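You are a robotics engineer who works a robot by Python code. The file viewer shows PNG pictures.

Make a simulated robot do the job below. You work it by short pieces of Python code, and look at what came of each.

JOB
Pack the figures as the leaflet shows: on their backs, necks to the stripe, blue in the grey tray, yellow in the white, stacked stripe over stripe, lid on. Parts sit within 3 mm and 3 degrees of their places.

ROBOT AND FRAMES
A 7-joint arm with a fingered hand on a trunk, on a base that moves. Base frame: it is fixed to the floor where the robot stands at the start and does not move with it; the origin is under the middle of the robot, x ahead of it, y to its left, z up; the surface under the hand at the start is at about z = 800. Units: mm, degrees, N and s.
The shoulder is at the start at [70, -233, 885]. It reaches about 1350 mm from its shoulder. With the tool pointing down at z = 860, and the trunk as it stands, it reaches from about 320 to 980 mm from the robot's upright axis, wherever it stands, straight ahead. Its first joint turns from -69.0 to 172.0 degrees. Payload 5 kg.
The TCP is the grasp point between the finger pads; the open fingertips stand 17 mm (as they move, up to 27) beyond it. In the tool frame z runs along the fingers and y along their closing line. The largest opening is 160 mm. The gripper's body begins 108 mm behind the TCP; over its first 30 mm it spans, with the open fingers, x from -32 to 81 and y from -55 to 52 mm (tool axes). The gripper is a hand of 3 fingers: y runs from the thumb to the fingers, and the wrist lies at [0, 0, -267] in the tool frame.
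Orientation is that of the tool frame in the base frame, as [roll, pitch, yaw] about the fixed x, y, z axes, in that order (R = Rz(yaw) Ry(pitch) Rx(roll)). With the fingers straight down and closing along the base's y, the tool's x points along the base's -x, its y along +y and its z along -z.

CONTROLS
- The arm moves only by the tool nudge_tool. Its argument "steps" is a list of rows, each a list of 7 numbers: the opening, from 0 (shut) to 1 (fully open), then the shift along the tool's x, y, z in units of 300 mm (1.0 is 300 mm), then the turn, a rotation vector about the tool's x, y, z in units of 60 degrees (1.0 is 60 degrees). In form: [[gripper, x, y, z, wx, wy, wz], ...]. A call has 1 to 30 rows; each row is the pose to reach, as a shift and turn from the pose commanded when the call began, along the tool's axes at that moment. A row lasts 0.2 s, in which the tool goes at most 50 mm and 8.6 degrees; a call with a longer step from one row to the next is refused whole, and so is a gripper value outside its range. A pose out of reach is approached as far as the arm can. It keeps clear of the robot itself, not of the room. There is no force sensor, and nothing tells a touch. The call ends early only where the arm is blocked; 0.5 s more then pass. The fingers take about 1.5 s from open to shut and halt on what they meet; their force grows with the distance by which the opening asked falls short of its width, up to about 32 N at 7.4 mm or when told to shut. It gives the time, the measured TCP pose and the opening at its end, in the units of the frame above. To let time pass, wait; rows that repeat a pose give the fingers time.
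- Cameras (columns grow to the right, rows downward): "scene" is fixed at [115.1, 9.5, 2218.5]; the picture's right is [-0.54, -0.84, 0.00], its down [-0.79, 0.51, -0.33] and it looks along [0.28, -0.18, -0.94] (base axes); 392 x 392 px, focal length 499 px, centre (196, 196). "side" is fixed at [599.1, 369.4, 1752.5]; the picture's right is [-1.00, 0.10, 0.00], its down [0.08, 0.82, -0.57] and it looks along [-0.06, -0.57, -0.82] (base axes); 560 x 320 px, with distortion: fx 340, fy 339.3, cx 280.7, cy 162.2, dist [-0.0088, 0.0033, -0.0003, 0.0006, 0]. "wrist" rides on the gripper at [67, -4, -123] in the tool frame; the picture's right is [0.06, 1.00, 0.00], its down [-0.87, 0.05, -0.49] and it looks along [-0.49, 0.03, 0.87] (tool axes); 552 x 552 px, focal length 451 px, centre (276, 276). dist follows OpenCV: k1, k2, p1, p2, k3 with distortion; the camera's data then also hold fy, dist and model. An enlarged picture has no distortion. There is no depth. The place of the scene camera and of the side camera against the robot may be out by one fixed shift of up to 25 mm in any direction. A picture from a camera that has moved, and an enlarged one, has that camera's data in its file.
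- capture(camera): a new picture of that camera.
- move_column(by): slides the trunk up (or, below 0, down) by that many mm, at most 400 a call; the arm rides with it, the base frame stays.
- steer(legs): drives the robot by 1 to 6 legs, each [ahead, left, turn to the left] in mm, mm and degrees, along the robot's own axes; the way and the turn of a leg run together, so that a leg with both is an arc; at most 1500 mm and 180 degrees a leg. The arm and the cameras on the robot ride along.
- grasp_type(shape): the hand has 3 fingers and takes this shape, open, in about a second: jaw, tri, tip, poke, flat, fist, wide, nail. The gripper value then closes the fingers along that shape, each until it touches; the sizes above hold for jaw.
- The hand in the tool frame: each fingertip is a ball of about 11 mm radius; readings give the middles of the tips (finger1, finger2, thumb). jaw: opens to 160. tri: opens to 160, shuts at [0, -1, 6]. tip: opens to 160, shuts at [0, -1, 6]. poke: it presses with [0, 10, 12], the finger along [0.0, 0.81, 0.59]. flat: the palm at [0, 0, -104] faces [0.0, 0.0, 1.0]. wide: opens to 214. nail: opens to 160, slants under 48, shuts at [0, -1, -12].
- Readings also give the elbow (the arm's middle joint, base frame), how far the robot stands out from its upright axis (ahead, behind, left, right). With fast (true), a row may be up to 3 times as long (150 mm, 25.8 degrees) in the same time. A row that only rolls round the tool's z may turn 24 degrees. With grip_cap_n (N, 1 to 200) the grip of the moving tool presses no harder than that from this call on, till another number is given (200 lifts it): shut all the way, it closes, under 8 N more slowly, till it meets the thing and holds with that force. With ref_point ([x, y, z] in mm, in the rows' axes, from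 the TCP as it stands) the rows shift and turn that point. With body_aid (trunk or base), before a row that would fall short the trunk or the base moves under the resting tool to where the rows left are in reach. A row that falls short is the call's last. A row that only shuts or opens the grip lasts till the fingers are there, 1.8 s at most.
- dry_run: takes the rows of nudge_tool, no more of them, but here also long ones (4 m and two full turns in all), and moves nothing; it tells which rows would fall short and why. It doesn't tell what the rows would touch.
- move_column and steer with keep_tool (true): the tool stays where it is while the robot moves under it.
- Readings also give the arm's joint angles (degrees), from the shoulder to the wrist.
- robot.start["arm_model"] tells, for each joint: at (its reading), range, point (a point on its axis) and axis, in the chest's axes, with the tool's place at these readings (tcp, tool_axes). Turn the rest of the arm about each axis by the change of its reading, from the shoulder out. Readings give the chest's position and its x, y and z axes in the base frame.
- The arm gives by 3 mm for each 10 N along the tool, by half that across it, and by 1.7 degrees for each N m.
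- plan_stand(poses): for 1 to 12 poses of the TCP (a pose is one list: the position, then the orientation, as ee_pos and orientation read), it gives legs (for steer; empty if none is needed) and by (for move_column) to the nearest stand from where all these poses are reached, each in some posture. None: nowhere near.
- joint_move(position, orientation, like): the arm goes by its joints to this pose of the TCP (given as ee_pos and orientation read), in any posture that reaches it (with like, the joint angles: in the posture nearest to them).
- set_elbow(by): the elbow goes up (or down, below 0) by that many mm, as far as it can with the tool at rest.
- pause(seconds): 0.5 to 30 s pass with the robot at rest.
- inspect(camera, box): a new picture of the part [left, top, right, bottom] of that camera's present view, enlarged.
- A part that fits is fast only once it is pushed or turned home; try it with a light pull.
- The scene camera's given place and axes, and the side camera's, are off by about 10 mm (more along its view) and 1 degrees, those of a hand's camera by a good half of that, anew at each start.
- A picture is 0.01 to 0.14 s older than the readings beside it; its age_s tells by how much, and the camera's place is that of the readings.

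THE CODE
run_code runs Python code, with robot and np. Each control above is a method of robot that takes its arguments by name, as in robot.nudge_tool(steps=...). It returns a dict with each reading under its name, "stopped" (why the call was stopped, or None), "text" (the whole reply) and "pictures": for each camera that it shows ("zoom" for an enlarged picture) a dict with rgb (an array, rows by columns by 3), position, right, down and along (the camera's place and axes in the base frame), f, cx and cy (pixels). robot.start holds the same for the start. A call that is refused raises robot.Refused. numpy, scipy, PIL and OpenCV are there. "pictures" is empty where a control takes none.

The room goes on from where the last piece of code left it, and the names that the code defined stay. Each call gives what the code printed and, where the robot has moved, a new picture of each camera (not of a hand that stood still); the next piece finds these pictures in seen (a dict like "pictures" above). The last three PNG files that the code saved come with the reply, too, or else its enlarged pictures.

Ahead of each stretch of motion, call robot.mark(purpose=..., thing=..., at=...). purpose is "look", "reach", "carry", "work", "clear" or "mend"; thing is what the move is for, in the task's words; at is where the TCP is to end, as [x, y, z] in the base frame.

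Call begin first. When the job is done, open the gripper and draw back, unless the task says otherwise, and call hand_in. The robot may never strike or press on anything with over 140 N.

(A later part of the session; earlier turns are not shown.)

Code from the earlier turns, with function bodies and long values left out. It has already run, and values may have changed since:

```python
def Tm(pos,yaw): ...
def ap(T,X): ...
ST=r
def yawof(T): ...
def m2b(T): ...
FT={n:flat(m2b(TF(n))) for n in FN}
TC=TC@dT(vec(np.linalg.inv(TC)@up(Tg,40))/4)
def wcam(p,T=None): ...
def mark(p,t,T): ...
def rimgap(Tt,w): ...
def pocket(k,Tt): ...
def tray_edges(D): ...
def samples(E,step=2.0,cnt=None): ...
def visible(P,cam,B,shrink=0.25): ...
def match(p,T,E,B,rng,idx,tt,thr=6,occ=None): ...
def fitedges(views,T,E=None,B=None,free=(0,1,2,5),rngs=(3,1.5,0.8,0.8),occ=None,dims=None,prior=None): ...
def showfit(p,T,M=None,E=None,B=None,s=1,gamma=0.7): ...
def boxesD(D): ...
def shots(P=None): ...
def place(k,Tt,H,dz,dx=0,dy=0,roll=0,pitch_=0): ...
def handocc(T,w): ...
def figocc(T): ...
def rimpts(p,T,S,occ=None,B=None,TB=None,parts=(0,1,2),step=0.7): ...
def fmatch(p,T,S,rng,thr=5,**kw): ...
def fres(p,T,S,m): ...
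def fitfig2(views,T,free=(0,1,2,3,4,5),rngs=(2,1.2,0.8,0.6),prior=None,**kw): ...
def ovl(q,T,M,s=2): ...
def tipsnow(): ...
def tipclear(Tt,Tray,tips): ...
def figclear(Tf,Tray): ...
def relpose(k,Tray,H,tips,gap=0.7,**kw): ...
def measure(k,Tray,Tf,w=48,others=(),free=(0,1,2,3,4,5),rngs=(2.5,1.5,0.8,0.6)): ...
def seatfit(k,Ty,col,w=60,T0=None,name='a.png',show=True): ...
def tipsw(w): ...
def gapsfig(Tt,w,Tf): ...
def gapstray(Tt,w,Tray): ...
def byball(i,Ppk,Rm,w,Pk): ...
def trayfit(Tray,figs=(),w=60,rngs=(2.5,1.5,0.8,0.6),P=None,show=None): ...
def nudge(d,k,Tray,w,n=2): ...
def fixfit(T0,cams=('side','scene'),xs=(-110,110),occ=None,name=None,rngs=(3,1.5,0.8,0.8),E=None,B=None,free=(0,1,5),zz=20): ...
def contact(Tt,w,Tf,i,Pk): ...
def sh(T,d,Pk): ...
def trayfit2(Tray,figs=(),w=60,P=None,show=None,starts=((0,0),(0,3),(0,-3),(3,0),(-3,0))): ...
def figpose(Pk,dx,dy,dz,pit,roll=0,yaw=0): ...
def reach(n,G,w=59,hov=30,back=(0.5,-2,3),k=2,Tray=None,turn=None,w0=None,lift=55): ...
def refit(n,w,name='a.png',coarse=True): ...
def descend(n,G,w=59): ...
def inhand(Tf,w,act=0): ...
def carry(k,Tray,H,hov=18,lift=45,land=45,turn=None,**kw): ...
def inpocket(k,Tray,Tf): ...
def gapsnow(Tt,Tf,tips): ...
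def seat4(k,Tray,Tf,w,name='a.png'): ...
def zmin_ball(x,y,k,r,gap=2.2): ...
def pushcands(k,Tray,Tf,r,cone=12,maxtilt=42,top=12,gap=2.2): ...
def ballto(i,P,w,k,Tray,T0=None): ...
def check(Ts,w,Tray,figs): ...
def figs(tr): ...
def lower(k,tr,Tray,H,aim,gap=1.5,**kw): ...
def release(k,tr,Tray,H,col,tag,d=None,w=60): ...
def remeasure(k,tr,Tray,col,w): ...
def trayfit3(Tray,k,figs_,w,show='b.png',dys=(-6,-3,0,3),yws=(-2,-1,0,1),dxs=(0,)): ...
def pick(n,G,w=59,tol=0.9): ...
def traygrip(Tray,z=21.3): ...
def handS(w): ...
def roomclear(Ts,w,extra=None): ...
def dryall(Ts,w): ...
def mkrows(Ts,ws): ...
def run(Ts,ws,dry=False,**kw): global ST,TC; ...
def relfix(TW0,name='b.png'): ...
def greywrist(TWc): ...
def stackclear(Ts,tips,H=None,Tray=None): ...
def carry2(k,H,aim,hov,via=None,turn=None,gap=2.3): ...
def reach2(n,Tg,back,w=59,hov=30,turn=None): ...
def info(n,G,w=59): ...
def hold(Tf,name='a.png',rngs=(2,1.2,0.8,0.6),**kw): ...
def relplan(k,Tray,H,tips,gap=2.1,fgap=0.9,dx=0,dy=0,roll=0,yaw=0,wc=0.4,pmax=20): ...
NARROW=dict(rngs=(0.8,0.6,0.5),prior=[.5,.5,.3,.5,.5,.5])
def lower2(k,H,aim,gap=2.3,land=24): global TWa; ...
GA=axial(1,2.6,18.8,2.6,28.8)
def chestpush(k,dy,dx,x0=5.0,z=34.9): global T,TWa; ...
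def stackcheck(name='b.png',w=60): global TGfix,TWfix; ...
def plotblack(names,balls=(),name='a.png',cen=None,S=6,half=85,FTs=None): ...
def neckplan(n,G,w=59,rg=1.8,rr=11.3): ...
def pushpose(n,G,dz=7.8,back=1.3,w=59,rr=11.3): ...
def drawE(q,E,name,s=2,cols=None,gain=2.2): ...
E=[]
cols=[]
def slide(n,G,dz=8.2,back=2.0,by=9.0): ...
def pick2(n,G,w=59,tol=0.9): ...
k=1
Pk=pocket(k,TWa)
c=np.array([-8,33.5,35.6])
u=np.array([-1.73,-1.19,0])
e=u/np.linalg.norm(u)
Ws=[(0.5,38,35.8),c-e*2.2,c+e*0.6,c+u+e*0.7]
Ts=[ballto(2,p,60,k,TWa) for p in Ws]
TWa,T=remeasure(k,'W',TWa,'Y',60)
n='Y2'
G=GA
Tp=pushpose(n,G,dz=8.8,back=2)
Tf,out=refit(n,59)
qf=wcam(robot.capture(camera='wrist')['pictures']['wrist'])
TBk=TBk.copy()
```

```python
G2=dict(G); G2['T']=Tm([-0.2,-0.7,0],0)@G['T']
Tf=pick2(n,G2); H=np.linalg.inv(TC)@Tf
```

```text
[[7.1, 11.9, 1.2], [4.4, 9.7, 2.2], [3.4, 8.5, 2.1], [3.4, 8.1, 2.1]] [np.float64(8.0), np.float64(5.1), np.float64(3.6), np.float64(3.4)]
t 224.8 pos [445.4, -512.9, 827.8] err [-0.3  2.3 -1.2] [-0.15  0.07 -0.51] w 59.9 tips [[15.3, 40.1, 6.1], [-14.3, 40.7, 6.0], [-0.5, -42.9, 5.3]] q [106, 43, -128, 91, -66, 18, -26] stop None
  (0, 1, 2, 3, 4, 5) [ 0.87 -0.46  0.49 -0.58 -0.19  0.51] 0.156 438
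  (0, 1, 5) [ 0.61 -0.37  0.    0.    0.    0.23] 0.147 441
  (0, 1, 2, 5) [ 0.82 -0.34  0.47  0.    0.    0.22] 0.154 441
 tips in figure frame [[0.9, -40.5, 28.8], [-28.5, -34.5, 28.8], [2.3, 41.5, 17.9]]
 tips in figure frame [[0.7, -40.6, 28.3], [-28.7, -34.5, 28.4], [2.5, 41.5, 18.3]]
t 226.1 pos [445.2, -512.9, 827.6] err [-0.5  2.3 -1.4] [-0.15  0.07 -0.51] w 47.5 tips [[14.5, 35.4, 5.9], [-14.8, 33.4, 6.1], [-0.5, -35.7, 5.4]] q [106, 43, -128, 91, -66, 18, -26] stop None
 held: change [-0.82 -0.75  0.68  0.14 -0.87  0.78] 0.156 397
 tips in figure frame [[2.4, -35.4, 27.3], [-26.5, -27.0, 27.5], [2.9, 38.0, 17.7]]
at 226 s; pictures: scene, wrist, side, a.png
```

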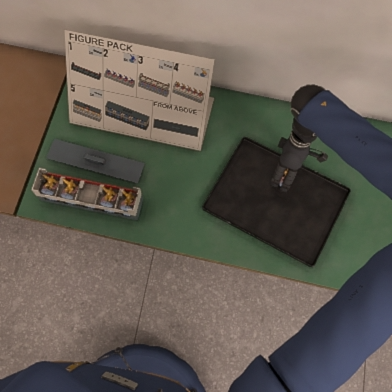

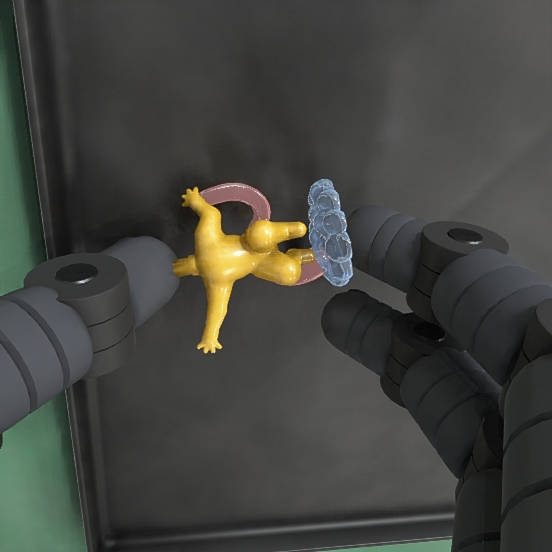

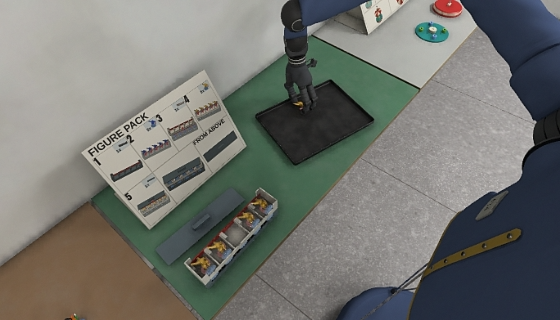

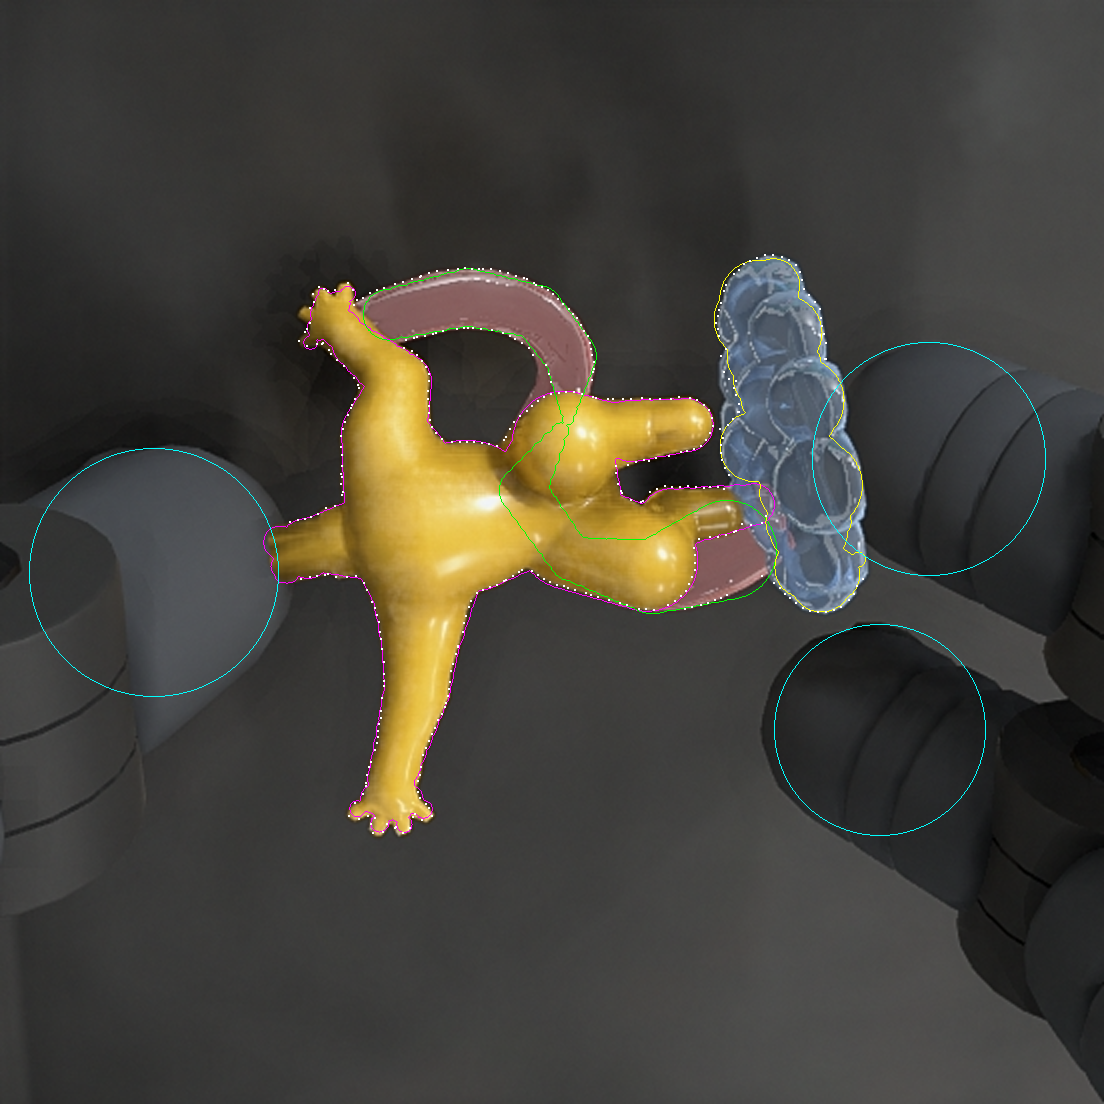

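```python
k=2; aim=(-0.2,-1.3,1.5)
b=carry2(k,H,aim,hov=22)
TWa=trayfit2(TWa,[TC@H]+figs('W'),ST['width']); Tf=hold(TC@H,**NARROW); H=np.linalg.inv(TC)@Tf
print(inpocket(k,TWa,Tf))
```

```text
[10.9  9.   7.1  9.4] [2.41 2.54 2.14] [11.86 12.54 12.13] 1.823078254729463
 tips to stack [382, 382, 379, 348, 312, 277, 242, 207, 174, 141, 109, 78, 53, 45, 43, 54, 69, 67, 61, 42, 29, 24] min 23.6 figure min 12.9 [405, 405, 402, 371, 335, 299, 264, 229, 194, 161, 126, 92, 61, 37, 32, 36, 55, 58, 50, 31, 18, 13]
leaflet 130 wall 158 rows 22
t 231.6 pos [699.9, 6.4, 911.1] err [-2.5  2.1 -3.2] [-0.12  0.   -0.27] w 46.8 tips [[14.8, 35.0, 7.0], [-14.8, 33.4, 6.1], [0.0, -36.2, 4.2]] q [105, 4, -108, 106, -67, 8, 26] stop None
 tray [ 0.35  1.49  0.68  0.28 -0.21  0.11] 0.06 [965, 965, 721, 866, 836]
 held: change [-0.21  0.36 -0.68 -0.15  0.46  0.  ] 0.166 407
 tips in figure frame [[2.5, -35.4, 27.9], [-26.4, -27.4, 27.9], [3.1, 38.1, 18.4]]
[-0.85 -2.32 28.26  8.63  0.8   1.4 ]
at 232 s; pictures: scene, wrist, side, a.png
```

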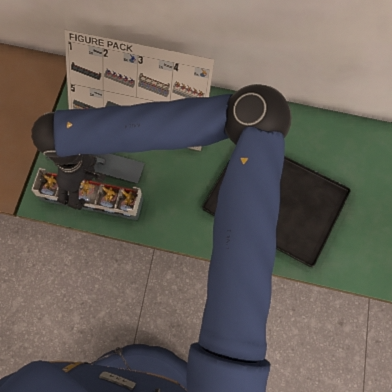

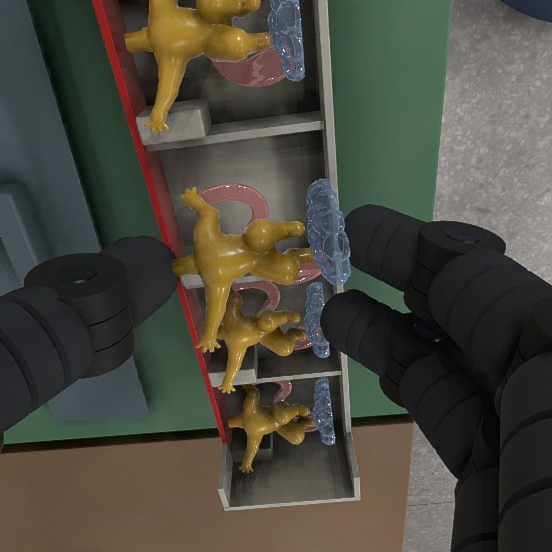

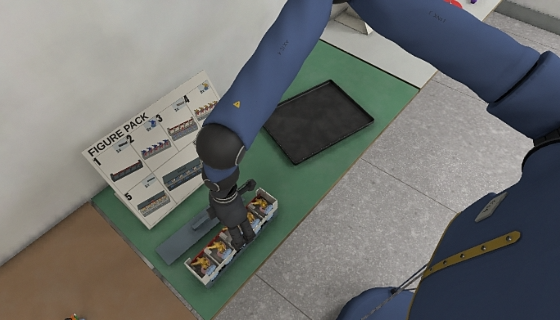

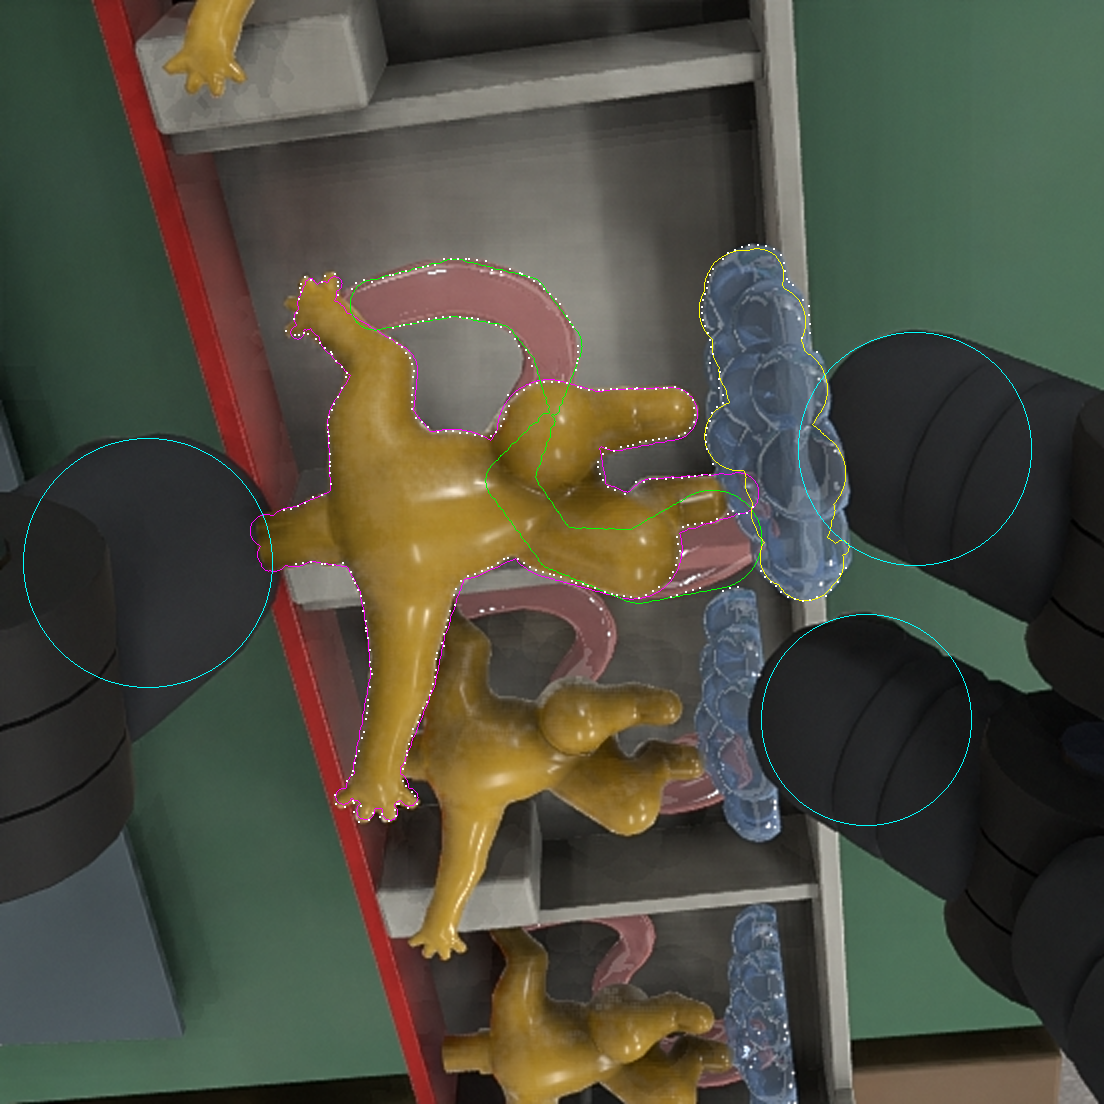

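```python
aim=(-0.6,-1.3,1.5)
H=lower2(k,H,aim,gap=2.5,land=15)
```

```text
plan [10.6  9.   6.9  9.2] [2.8  2.7  2.63] [10.31 10.7  10.63] 1.8 [34.98  8.64 24.95]
t 232.6 pos [700.9, 5.7, 891.7] err [-2.2  1.9 -1.6] [ 0.09 -0.   -0.31] w 46.8 tips [[14.8, 35.0, 7.0], [-14.8, 33.4, 6.1], [0.0, -36.2, 4.2]] q [104, 3, -110, 105, -66, 7, 26] stop None
 tray [ 0.55 -0.63  0.44 -0.12  0.11  0.04] 0.07 [943]
 held: change [ 0.06  0.06  0.03  0.08 -0.72  0.08] 0.153 405
 tips in figure frame [[2.5, -35.4, 27.8], [-26.4, -27.5, 28.2], [3.1, 38.0, 18.4]]
 at [-0.93 -0.64  6.75  9.11 -0.73  1.49] [2.09 2.12 2.28] 2.472712123303886 [[1.7, -39.3, 32.5], [-27.5, -32.2, 33.6], [0.4, 34.7, 34.8]]
at 233 s; pictures: scene, wrist, side, a.png
```

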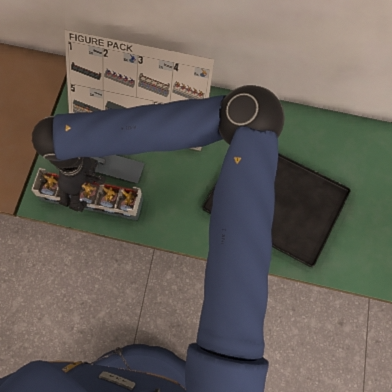

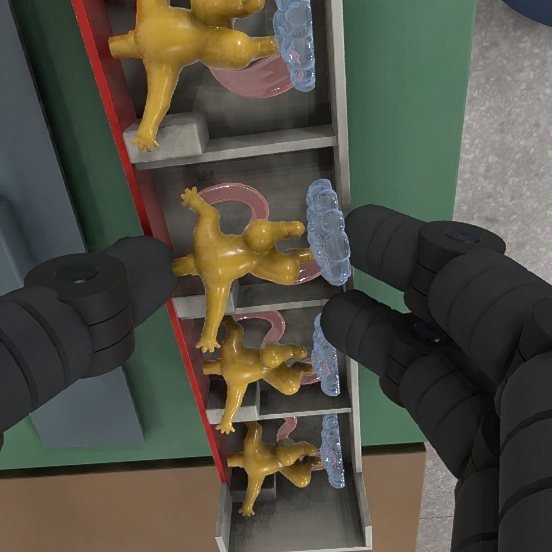

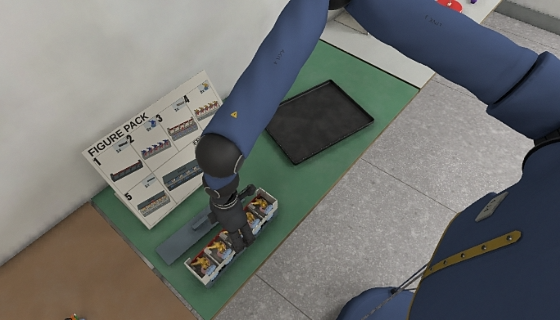

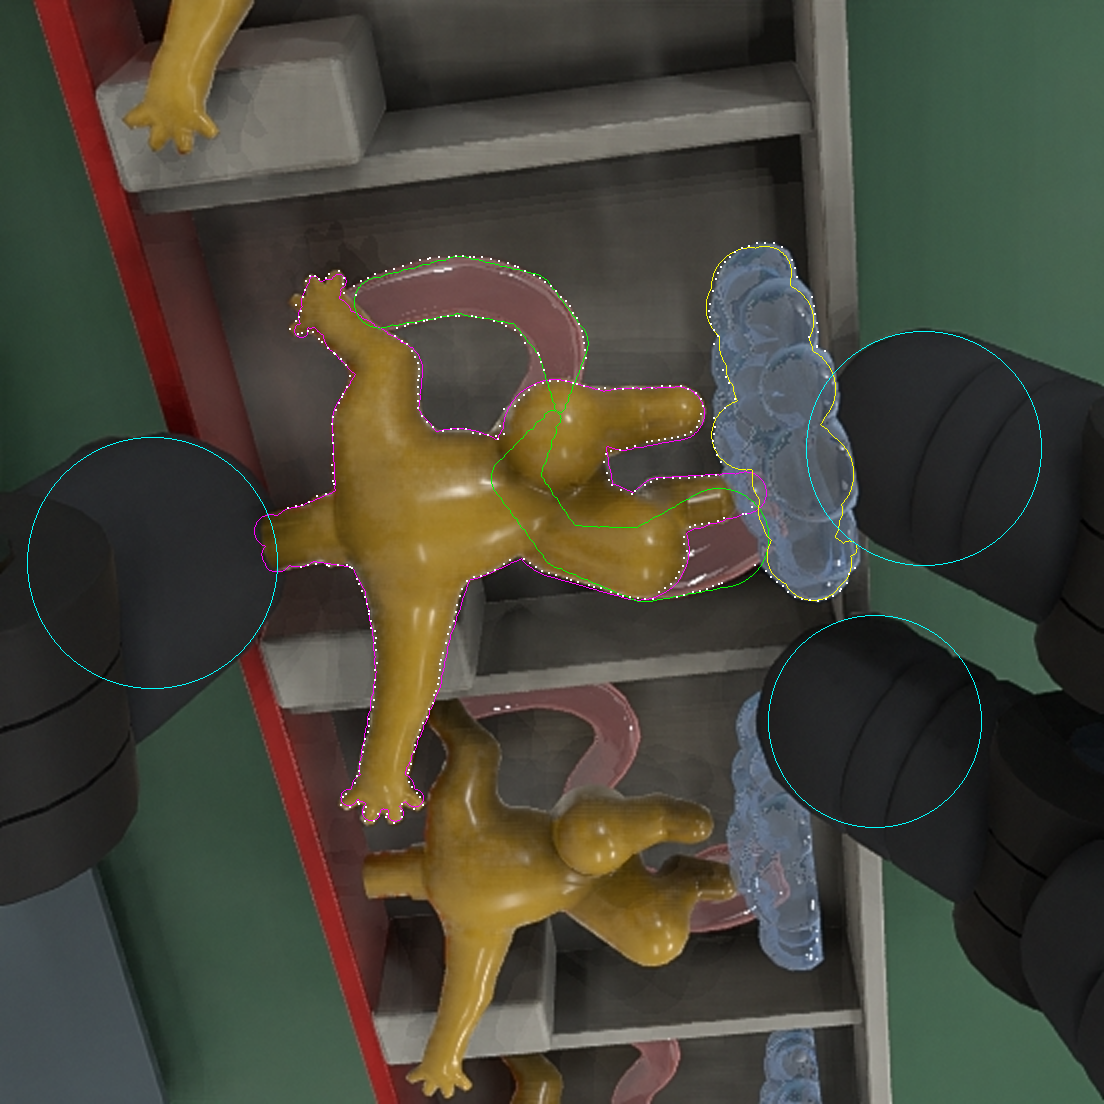

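```python
TWa,T=release(k,'W',TWa,H,'Y','A')
```

```text
release at [-0.93 -0.64  6.75  9.11 -0.73  1.49] [2.09 2.12 2.28]
t 233.9 pos [700.6, 5.8, 892.0] err [-2.5  2.  -1.3] [ 0.19 -0.   -0.31] w 58.9 tips [[15.3, 41.2, 6.6], [-14.7, 40.1, 5.4], [0.3, -40.9, 4.7]] q [104, 3, -110, 105, -66, 7, 26] stop None
 tray [-0.32 -0.11 -0.36 -0.03  0.    0.01] 0.08 [1045]
 pocket 2 (0, 1, 2, 3, 4, 5) [-0.91  3.56  0.38 -1.8  -0.2  -1.33] 0.163 426
 pocket 2 (0, 1, 2, 5) [-1.26  3.61 -0.37 -0.    0.   -2.25] 0.181 441
 pocket 2 (0, 1, 5) [-0.79  3.46  0.65 -0.    0.   -2.18] 0.19 434
 base landed [-1.99  3.73 -0.27 -0.    0.   -2.22] centre [-1.23  3.62 -0.27 -0.    0.   -2.22]
at 234 s; pictures: scene, wrist, side, a.png
```

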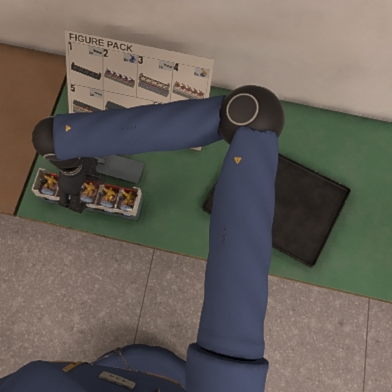

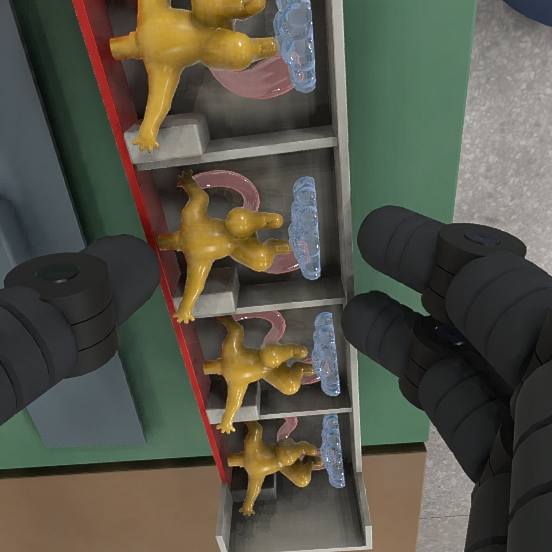

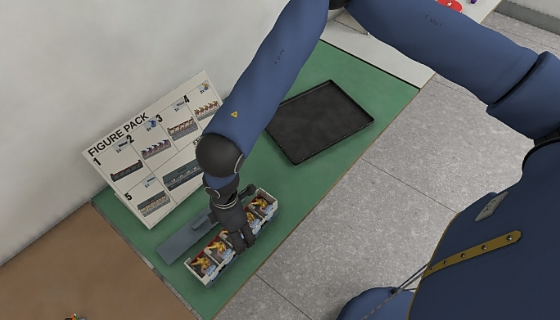

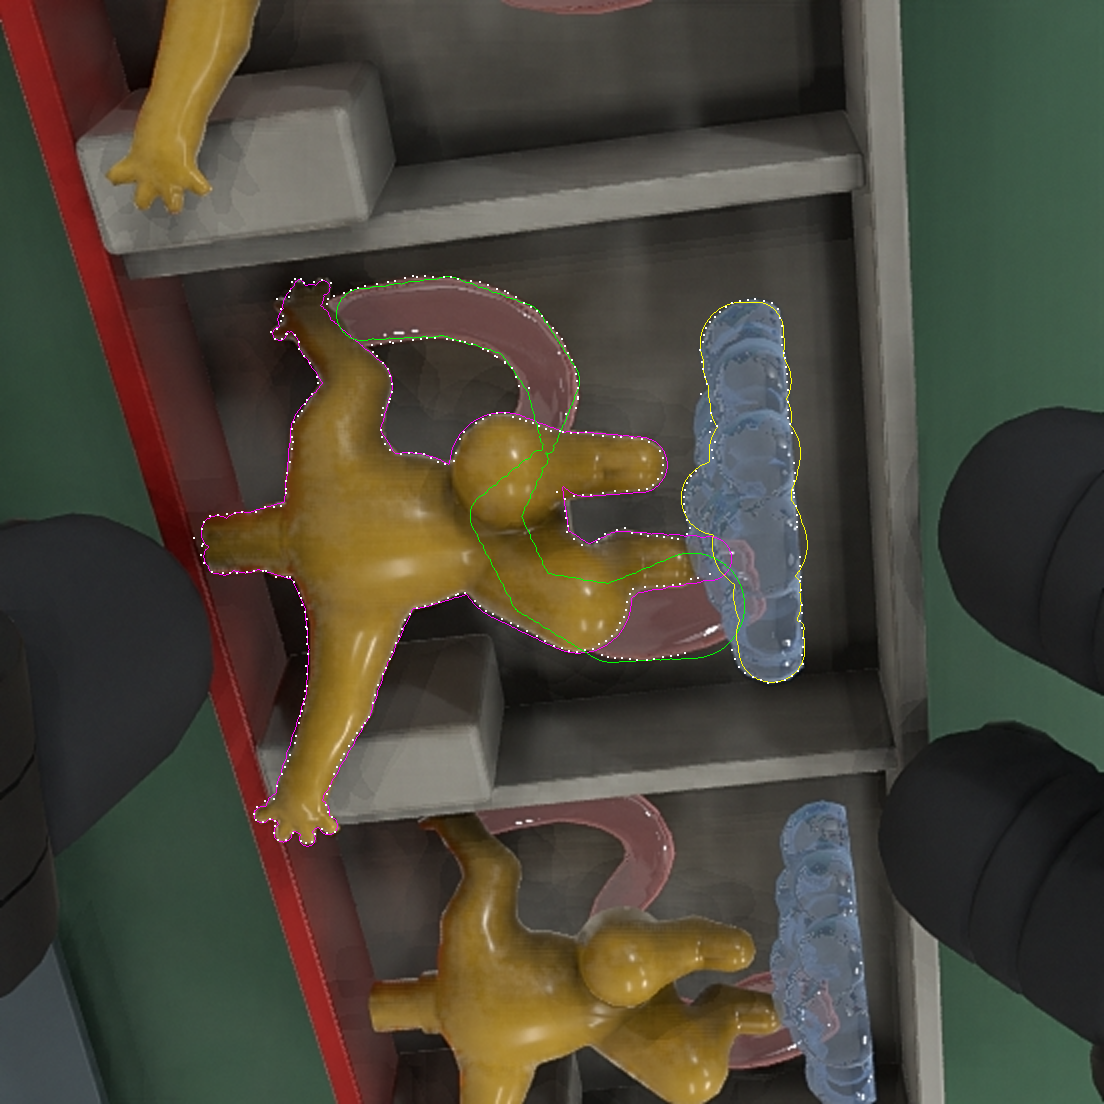

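```python
oc=pushcands(k,TWa,T,r=12,gap=2.4,top=22,maxtilt=35)
print(ap(np.linalg.inv(pocket(k,TWa))@TC,tipsw(60)).round(1))
```

```text
error now [-1.23  3.62 -2.22]
1.33 ball [-28.   36.   36.8] u [ 0.97 -3.91] left [0.84 0.65 0.07] n [ 0.53 -0.72 -0.45] da 0 p [-21.6  27.4  31.4]
1.35 ball [-29.   36.   35.4] u [ 0.83 -3.89] left [0.77 0.72 0.19] n [ 0.61 -0.72 -0.34] da -4 p [-21.7  27.4  31.3]
1.4 ball [-25.  39.  36.] u [ 0.17 -3.83] left [0.36 0.83 0.53] n [ 0.43 -0.8  -0.42] da 4 p [-19.9  29.4  31. ]
1.42 ball [-29.   36.   36.8] u [ 0.79 -3.89] left [0.75 0.74 0.22] n [ 0.59 -0.69 -0.43] da -4 p [-22.   27.8  31.6]
1.62 ball [-30.   36.   35.4] u [ 0.38 -3.76] left [0.5  1.01 0.54] n [ 0.66 -0.68 -0.32] da -8 p [-22.1  27.8  31.5]
1.68 ball [-24.  39.  36.] u [-0.04 -3.69] left [0.21 1.01 0.67] n [ 0.36 -0.83 -0.43] da 8 p [-19.7  29.1  30.8]
1.71 ball [-29.   35.   37.1] u [ 0.39 -3.74] left [0.49 1.01 0.54] n [ 0.61 -0.64 -0.47] da -8 p [-21.7  27.4  31.4]
1.94 ball [-30.   35.   35.5] u [ 0.09 -3.58] left [0.28 1.24 0.71] n [ 0.69 -0.64 -0.35] da -12 p [-21.7  27.4  31.3]
2.05 ball [-26.   38.   36.3] u [-0.45 -3.37] left [-0.09  1.41  0.86] n [ 0.51 -0.73 -0.45] da -4 p [-19.9  29.2  30.9]
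2.06 ball [-30.   35.   36.9] u [ 0.02 -3.55] left [0.24 1.3  0.75] n [ 0.66 -0.61 -0.44] da -12 p [-22.1  27.7  31.6]
2.06 ball [-28.   37.   36.6] u [ 1.86 -3.66] left [ 1.18  0.42 -1.1 ] n [ 0.51 -0.76 -0.41] da 4 p [-21.9  27.9  31.6]
2.06 ball [-25.   38.   36.3] u [-0.5 -3.3] left [-0.15  1.49  0.89] n [ 0.45 -0.76 -0.47] da 0 p [-19.6  28.9  30.7]
2.08 ball [-27.   37.   36.6] u [ 1.81 -3.7 ] left [ 1.17  0.42 -1.  ] n [ 0.45 -0.79 -0.43] da 8 p [-21.6  27.6  31.5]
2.14 ball [-27.   38.   34.9] u [-0.51 -3.31] left [-0.14  1.49  0.89] n [ 0.59 -0.73 -0.34] da -8 p [-20.   29.2  30.8]
2.32 ball [-11.    9.   35.8] u [ 1.88 -2.36] left [0.72 1.58 0.55] n [ 0.52 -0.66 -0.55] da 8 p [-4.8  1.1 29.3]
2.36 ball [-12.    8.   34.9] u [ 1.47 -2.13] left [0.29 1.84 0.78] n [ 0.6  -0.62 -0.51] da 0 p [-4.8  0.6 28.8]
2.38 ball [-11.    8.   35.8] u [ 1.65 -2.21] left [0.46 1.73 0.71] n [ 0.54 -0.62 -0.57] da 4 p [-4.5  0.5 29. ]
2.39 ball [-12.    8.   36.3] u [ 1.85 -2.23] left [0.68 1.73 0.59] n [ 0.57 -0.59 -0.57] da 4 p [-5.2  0.9 29.5]
2.41 ball [-13.    7.   35.2] u [ 1.82 -2.09] left [0.63 1.88 0.62] n [ 0.65 -0.55 -0.52] da 0 p [-5.2  0.4 28.9]
2.54 ball [-23.   40.   35.6] u [-0.77 -3.05] left [-0.36  1.76  0.94] n [ 0.27 -0.88 -0.39] da 12 p [-19.7  29.5  30.9]
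2.63 ball [-12.    7.   36.2] u [ 1.25 -1.85] left [0.01 2.13 0.85] n [ 0.59 -0.62 -0.51] da 0 p [-4.9 -0.4 30. ]
2.65 ball [-14.    6.   35.4] u [ 1.62 -1.79] left [0.37 2.21 0.71] n [ 0.7  -0.55 -0.45] da 0 p [-5.6 -0.6 29.9]
[[  1.1 -44.   32.7]
 [-28.3 -38.4  33.9]
 [  1.7  39.8  35.2]]
at 234 s; pictures: none, as the robot has not moved
```

```python
Pk=pocket(k,TWa); w=76; c=np.array([-28.2,36.6,35.8]); u=np.array([0.8,-3.5,0]); e=u/np.linalg.norm(u)
Ws=[(0.5,45,36),(-8,45.8,36.2),(-19,45.8,36.2),(-27.5,43,36),c-e*2.6,c+e*0.2,c+e*2.4]
Ts=[ballto(2,p,w,k,TWa) for p in Ws]
check(Ts,w,TWa,figs('W')); print(contact(ballto(2,c,w,k,TWa),w,T,2,Pk))
assert min(gapstray(t,w,TWa).min() for t in Ts)>2.2 and min(gapsfig(t,w,f)[:2].min() for t in Ts for f in figs('W'))>2.5
assert min(gapsfig(t,w,f).min() for t in Ts[:5] for f in figs('W'))>1.8
mark('work','yellow figure',Ts[-1]); run(Ts,w)
TWa,T=remeasure(k,'W',TWa,'Y',w)
```

```text
[[-3.0, -54.0, 33.0], [-32.0, -49.0, 35.0], [0.0, 45.0, 36.0]] tray [13.2  9.5  7. ] figs [20.9 16.6  8.7]
[[-11.0, -54.0, 34.0], [-41.0, -48.0, 35.0], [-8.0, 46.0, 36.0]] tray [12.6  9.1  7.6] figs [20.9 12.9  8.7]
[[-22.0, -54.0, 34.0], [-52.0, -48.0, 35.0], [-19.0, 46.0, 36.0]] tray [12.6  9.1  7.6] figs [23.2 11.1  5.4]
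[[-31.0, -56.0, 33.0], [-60.0, -51.0, 35.0], [-28.0, 43.0, 36.0]] tray [14.9 11.   5.9] figs [23.3 14.2  4.6]
[[-32.0, -60.0, 33.0], [-62.0, -55.0, 34.0], [-29.0, 39.0, 36.0]] tray [18.2 14.   4.1] figs [26.3 18.   2.2]
[[-32.0, -63.0, 33.0], [-61.0, -58.0, 34.0], [-28.0, 36.0, 36.0]] tray [20.7 16.3  3.5] figs [29.  20.6 -0.3]
[[-31.0, -65.0, 33.0], [-61.0, -60.0, 34.0], [-28.0, 34.0, 36.0]] tray [22.7 18.1  2.9] figs [31.1 22.7 -2.1]
(np.float64(-0.09988044059408985), array([-21.69,  27.53,  31.39]), array([ 0.54, -0.76, -0.37]))
t 235.8 pos [714.8, 38.6, 890.5] err [-1.   3.7 -3.5] [ 0.19 -0.   -0.31] w 75.3 tips [[15.3, 48.7, 7.1], [-15.1, 48.1, 5.6], [-0.5, -49.3, 5.0]] q [103, 0, -109, 104, -67, 7, 28] stop None
 tray [ 0.12  0.19  0.49  0.01  0.05 -0.02] 0.05 [1101]
 pocket 2 (0, 1, 2, 3, 4, 5) [-0.13  2.23 -0.1  -0.38 -0.25 -1.44] 0.151 433
 pocket 2 (0, 1, 2, 5) [-0.13  2.2  -0.14  0.    0.   -1.5 ] 0.155 443
 pocket 2 (0, 1, 5) [ 0.07  2.05  0.65  0.    0.   -1.4 ] 0.178 444
 centre [-0.11  2.19 -0.12  0.    0.   -1.46] gaps [35.96 50.   -0.7 ] [22.66 18.09  2.32]
at 236 s; pictures: scene, wrist, side, a.png
```

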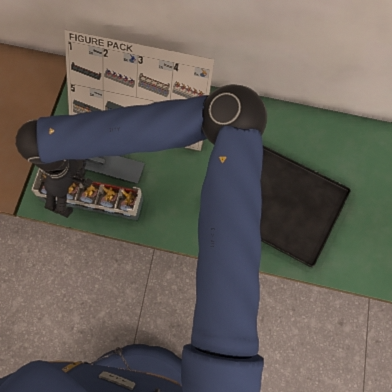

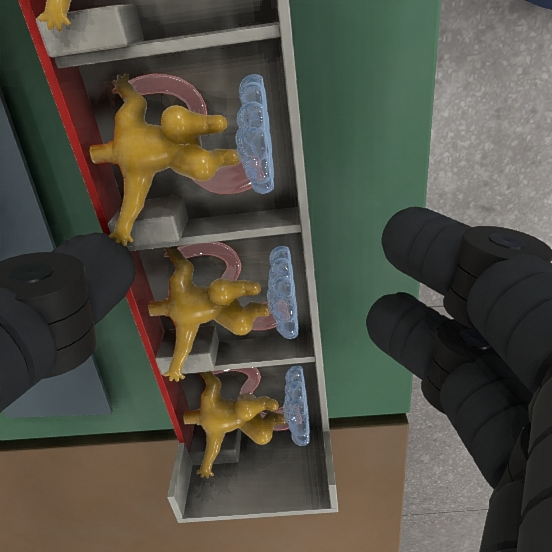

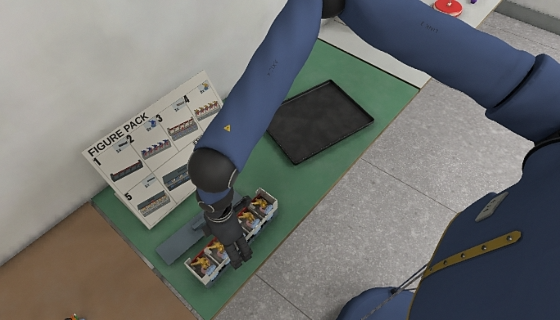

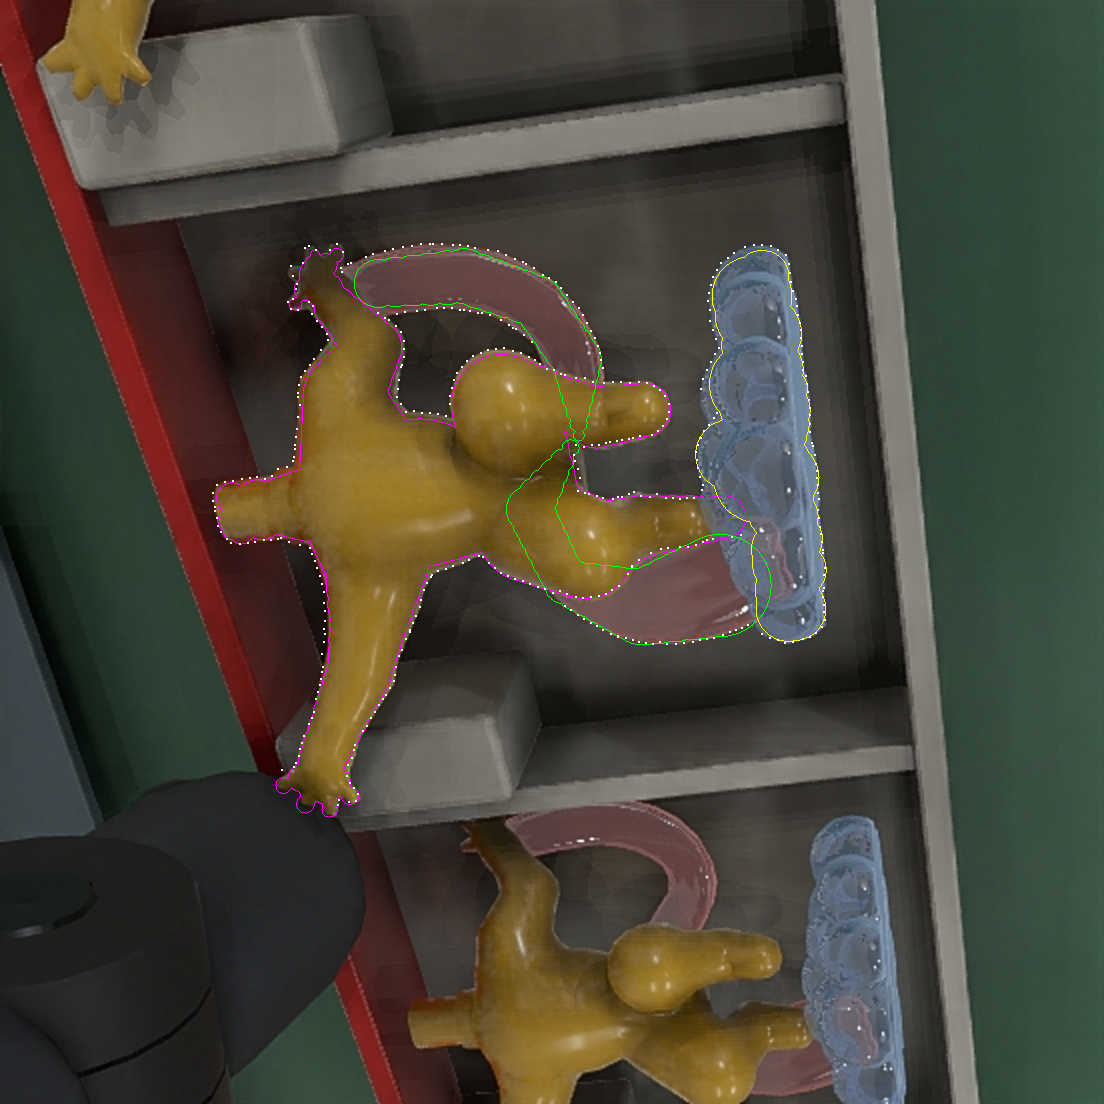

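```python
t=sh(TC,(0.1,-1.85,0.35),TWa); print(gapstray(t,w,TWa))
run([t],w)
TWa,T=remeasure(k,'W',TWa,'Y',w)
Tn,Tg_=stackcheck(w=w)
```

```text
[24.51 19.89  2.38]
t 236.2 pos [713.2, 39.1, 890.7] err [-1.2  3.  -3.7] [ 0.19 -0.   -0.31] w 75.3 tips [[15.3, 48.7, 7.1], [-15.1, 48.1, 5.6], [-0.5, -49.3, 5.0]] q [103, 0, -109, 104, -67, 7, 28] stop None
 tray [ 0.07 -1.37  0.35 -0.44 -0.08  0.05] 0.08 [1300]
 pocket 2 (0, 1, 2, 3, 4, 5) [ 0.12  1.71 -0.35  0.07 -0.14 -1.14] 0.146 441
 pocket 2 (0, 1, 2, 5) [ 0.12  1.71 -0.35  0.   -0.   -1.11] 0.148 444
 pocket 2 (0, 1, 5) [ 0.36  1.51  0.65 -0.   -0.   -1.01] 0.176 436
 centre [ 0.11  1.7  -0.38  0.   -0.   -1.13] gaps [36.19 50.27 -0.6 ] [23.15 18.53  2.47]
 fixed [-0.03 -0.04 -0.   -0.05  0.05 -0.01] 0.08 [484, 395, 219, 528]
 fixed [ 0.07 -0.04  0.  ] 0.2 [218, 197, 144, 285]
 white on old grey [-0.27 -0.91 46.07  0.34  0.08  0.06] grey moved [ 0.07 -0.04  0.    0.    0.    0.  ] white on grey [-0.34 -0.88 46.07  0.34  0.08  0.06]
at 236 s; pictures: scene, wrist, side, a.png, b.png
```

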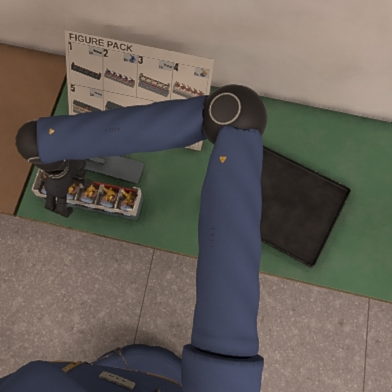

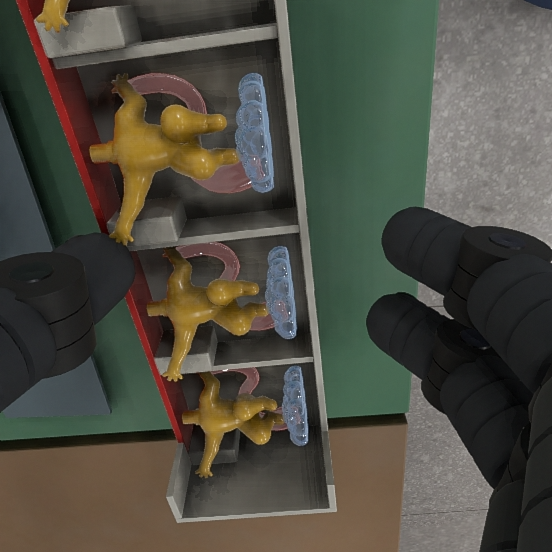

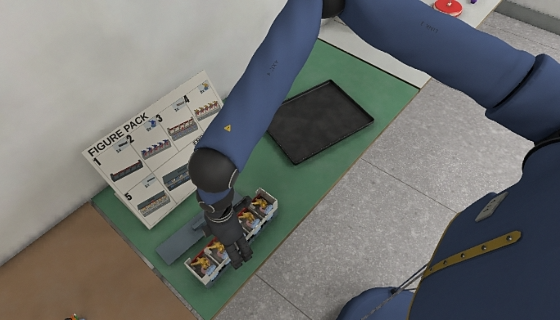

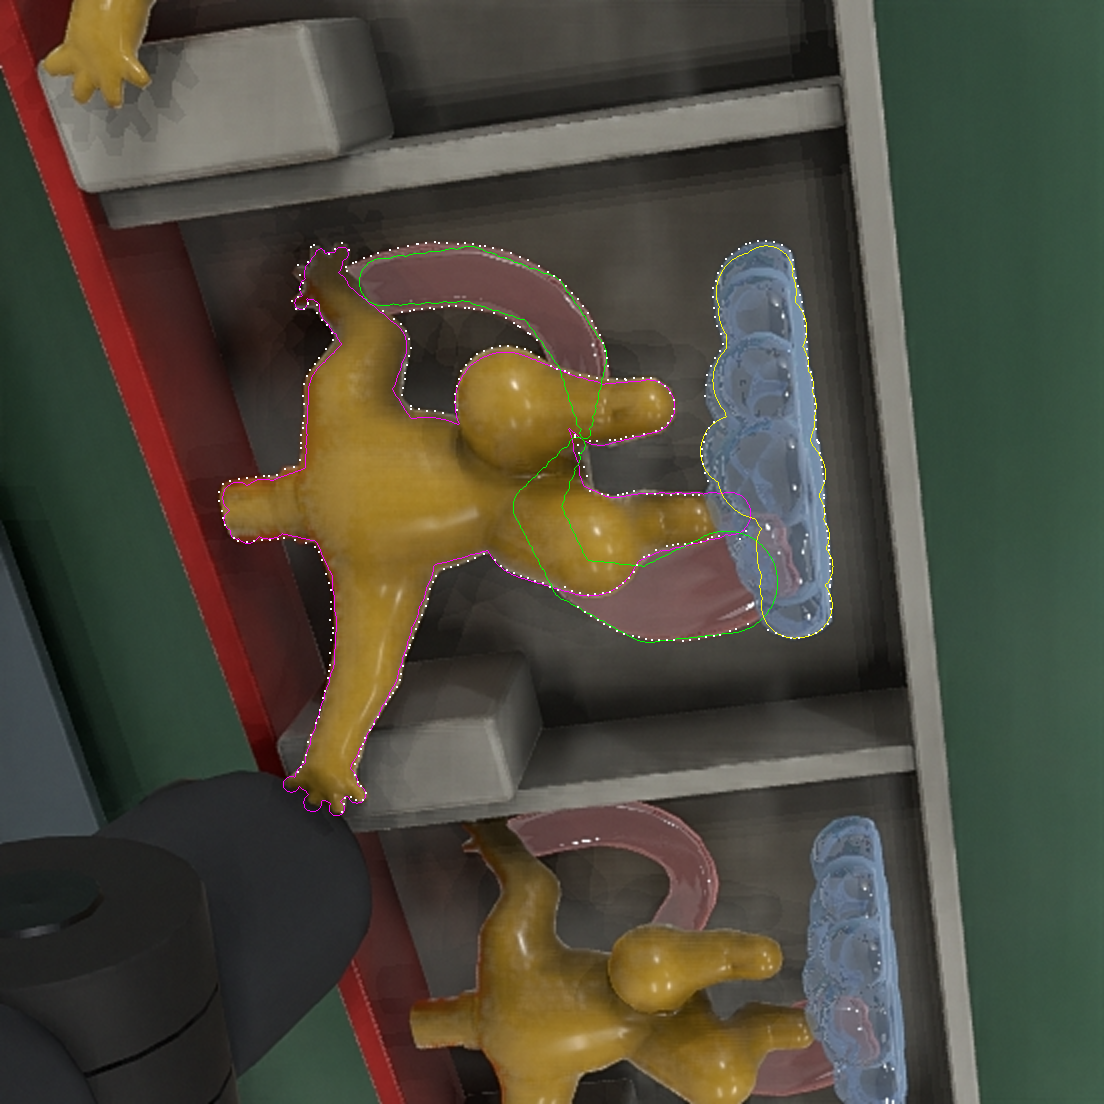

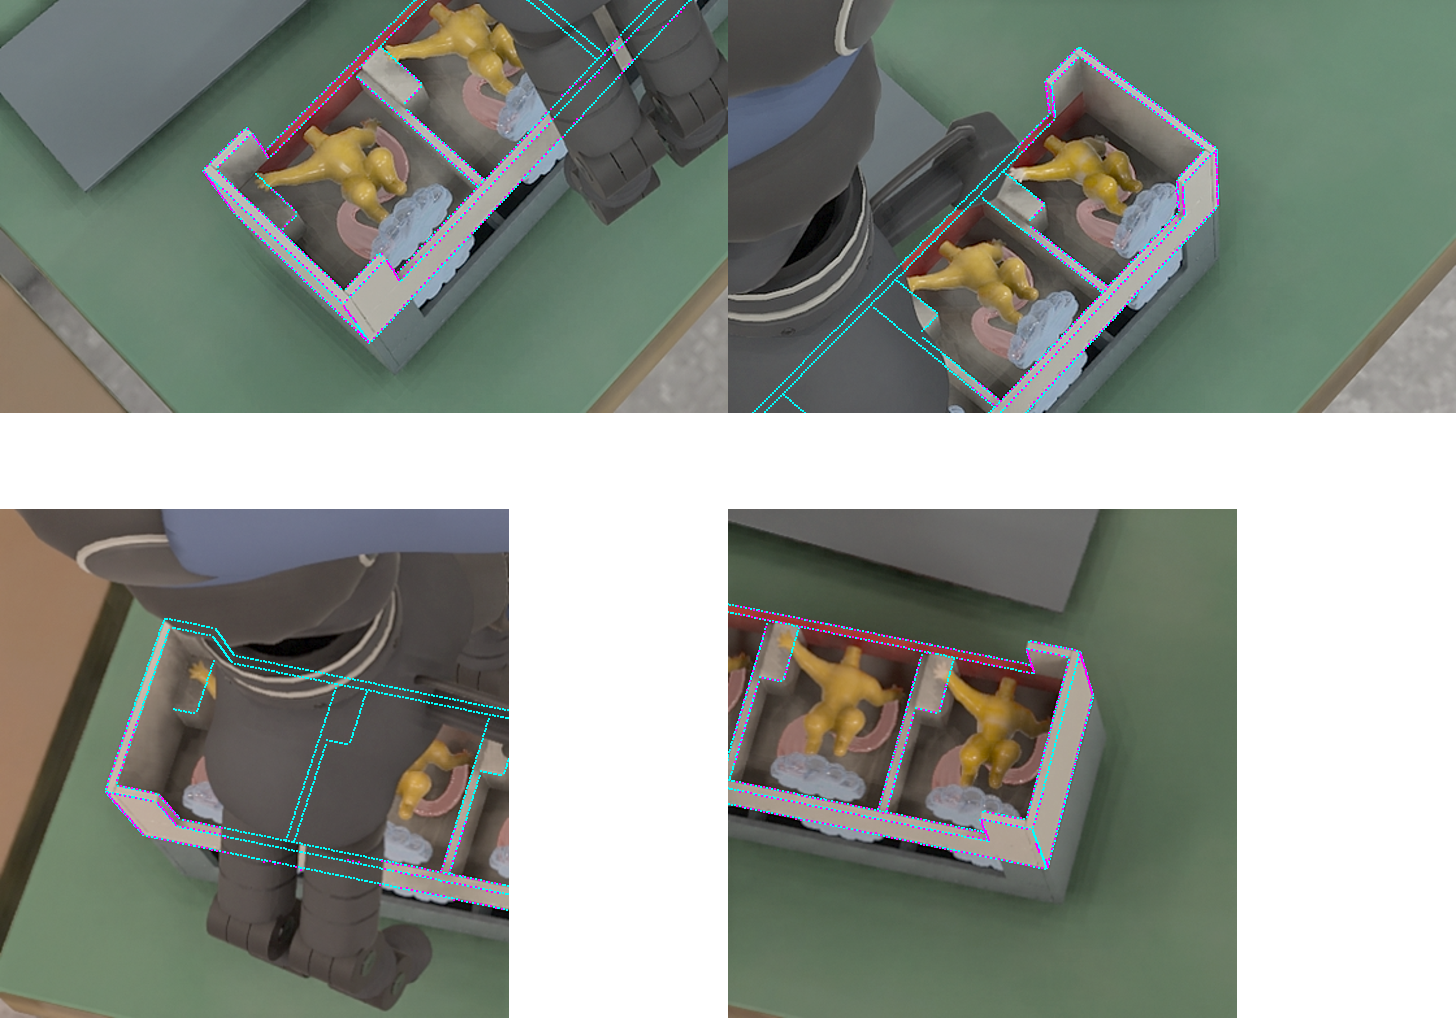

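```python
t=sh(TC,(0.05,-1.1,0.2),TWa)
run([t],w)
TWa,T=remeasure(k,'W',TWa,'Y',w)
```

```text
t 236.6 pos [711.9, 38.9, 892.9] err [-1.7  2.  -1.7] [ 0.19 -0.   -0.31] w 75.3 tips [[15.3, 48.7, 7.1], [-15.1, 48.1, 5.6], [-0.5, -49.3, 5.0]] q [103, 0, -109, 104, -67, 7, 28] stop None
 tray [-0.31  0.16 -0.39  0.2   0.02 -0.01] 0.06 [1303]
 pocket 2 (0, 1, 2, 3, 4, 5) [ 0.7   0.87 -0.16 -0.01  0.26 -0.46] 0.15 431
 pocket 2 (0, 1, 2, 5) [ 0.68  0.88 -0.2   0.    0.   -0.49] 0.154 432
 pocket 2 (0, 1, 5) [ 0.86  0.7   0.65  0.    0.   -0.42] 0.152 440
 centre [ 0.63  0.88 -0.31  0.    0.   -0.52] gaps [36.63 50.83 -0.55] [24.51 19.9   2.8 ]
at 237 s; pictures: scene, wrist, side, a.png
```

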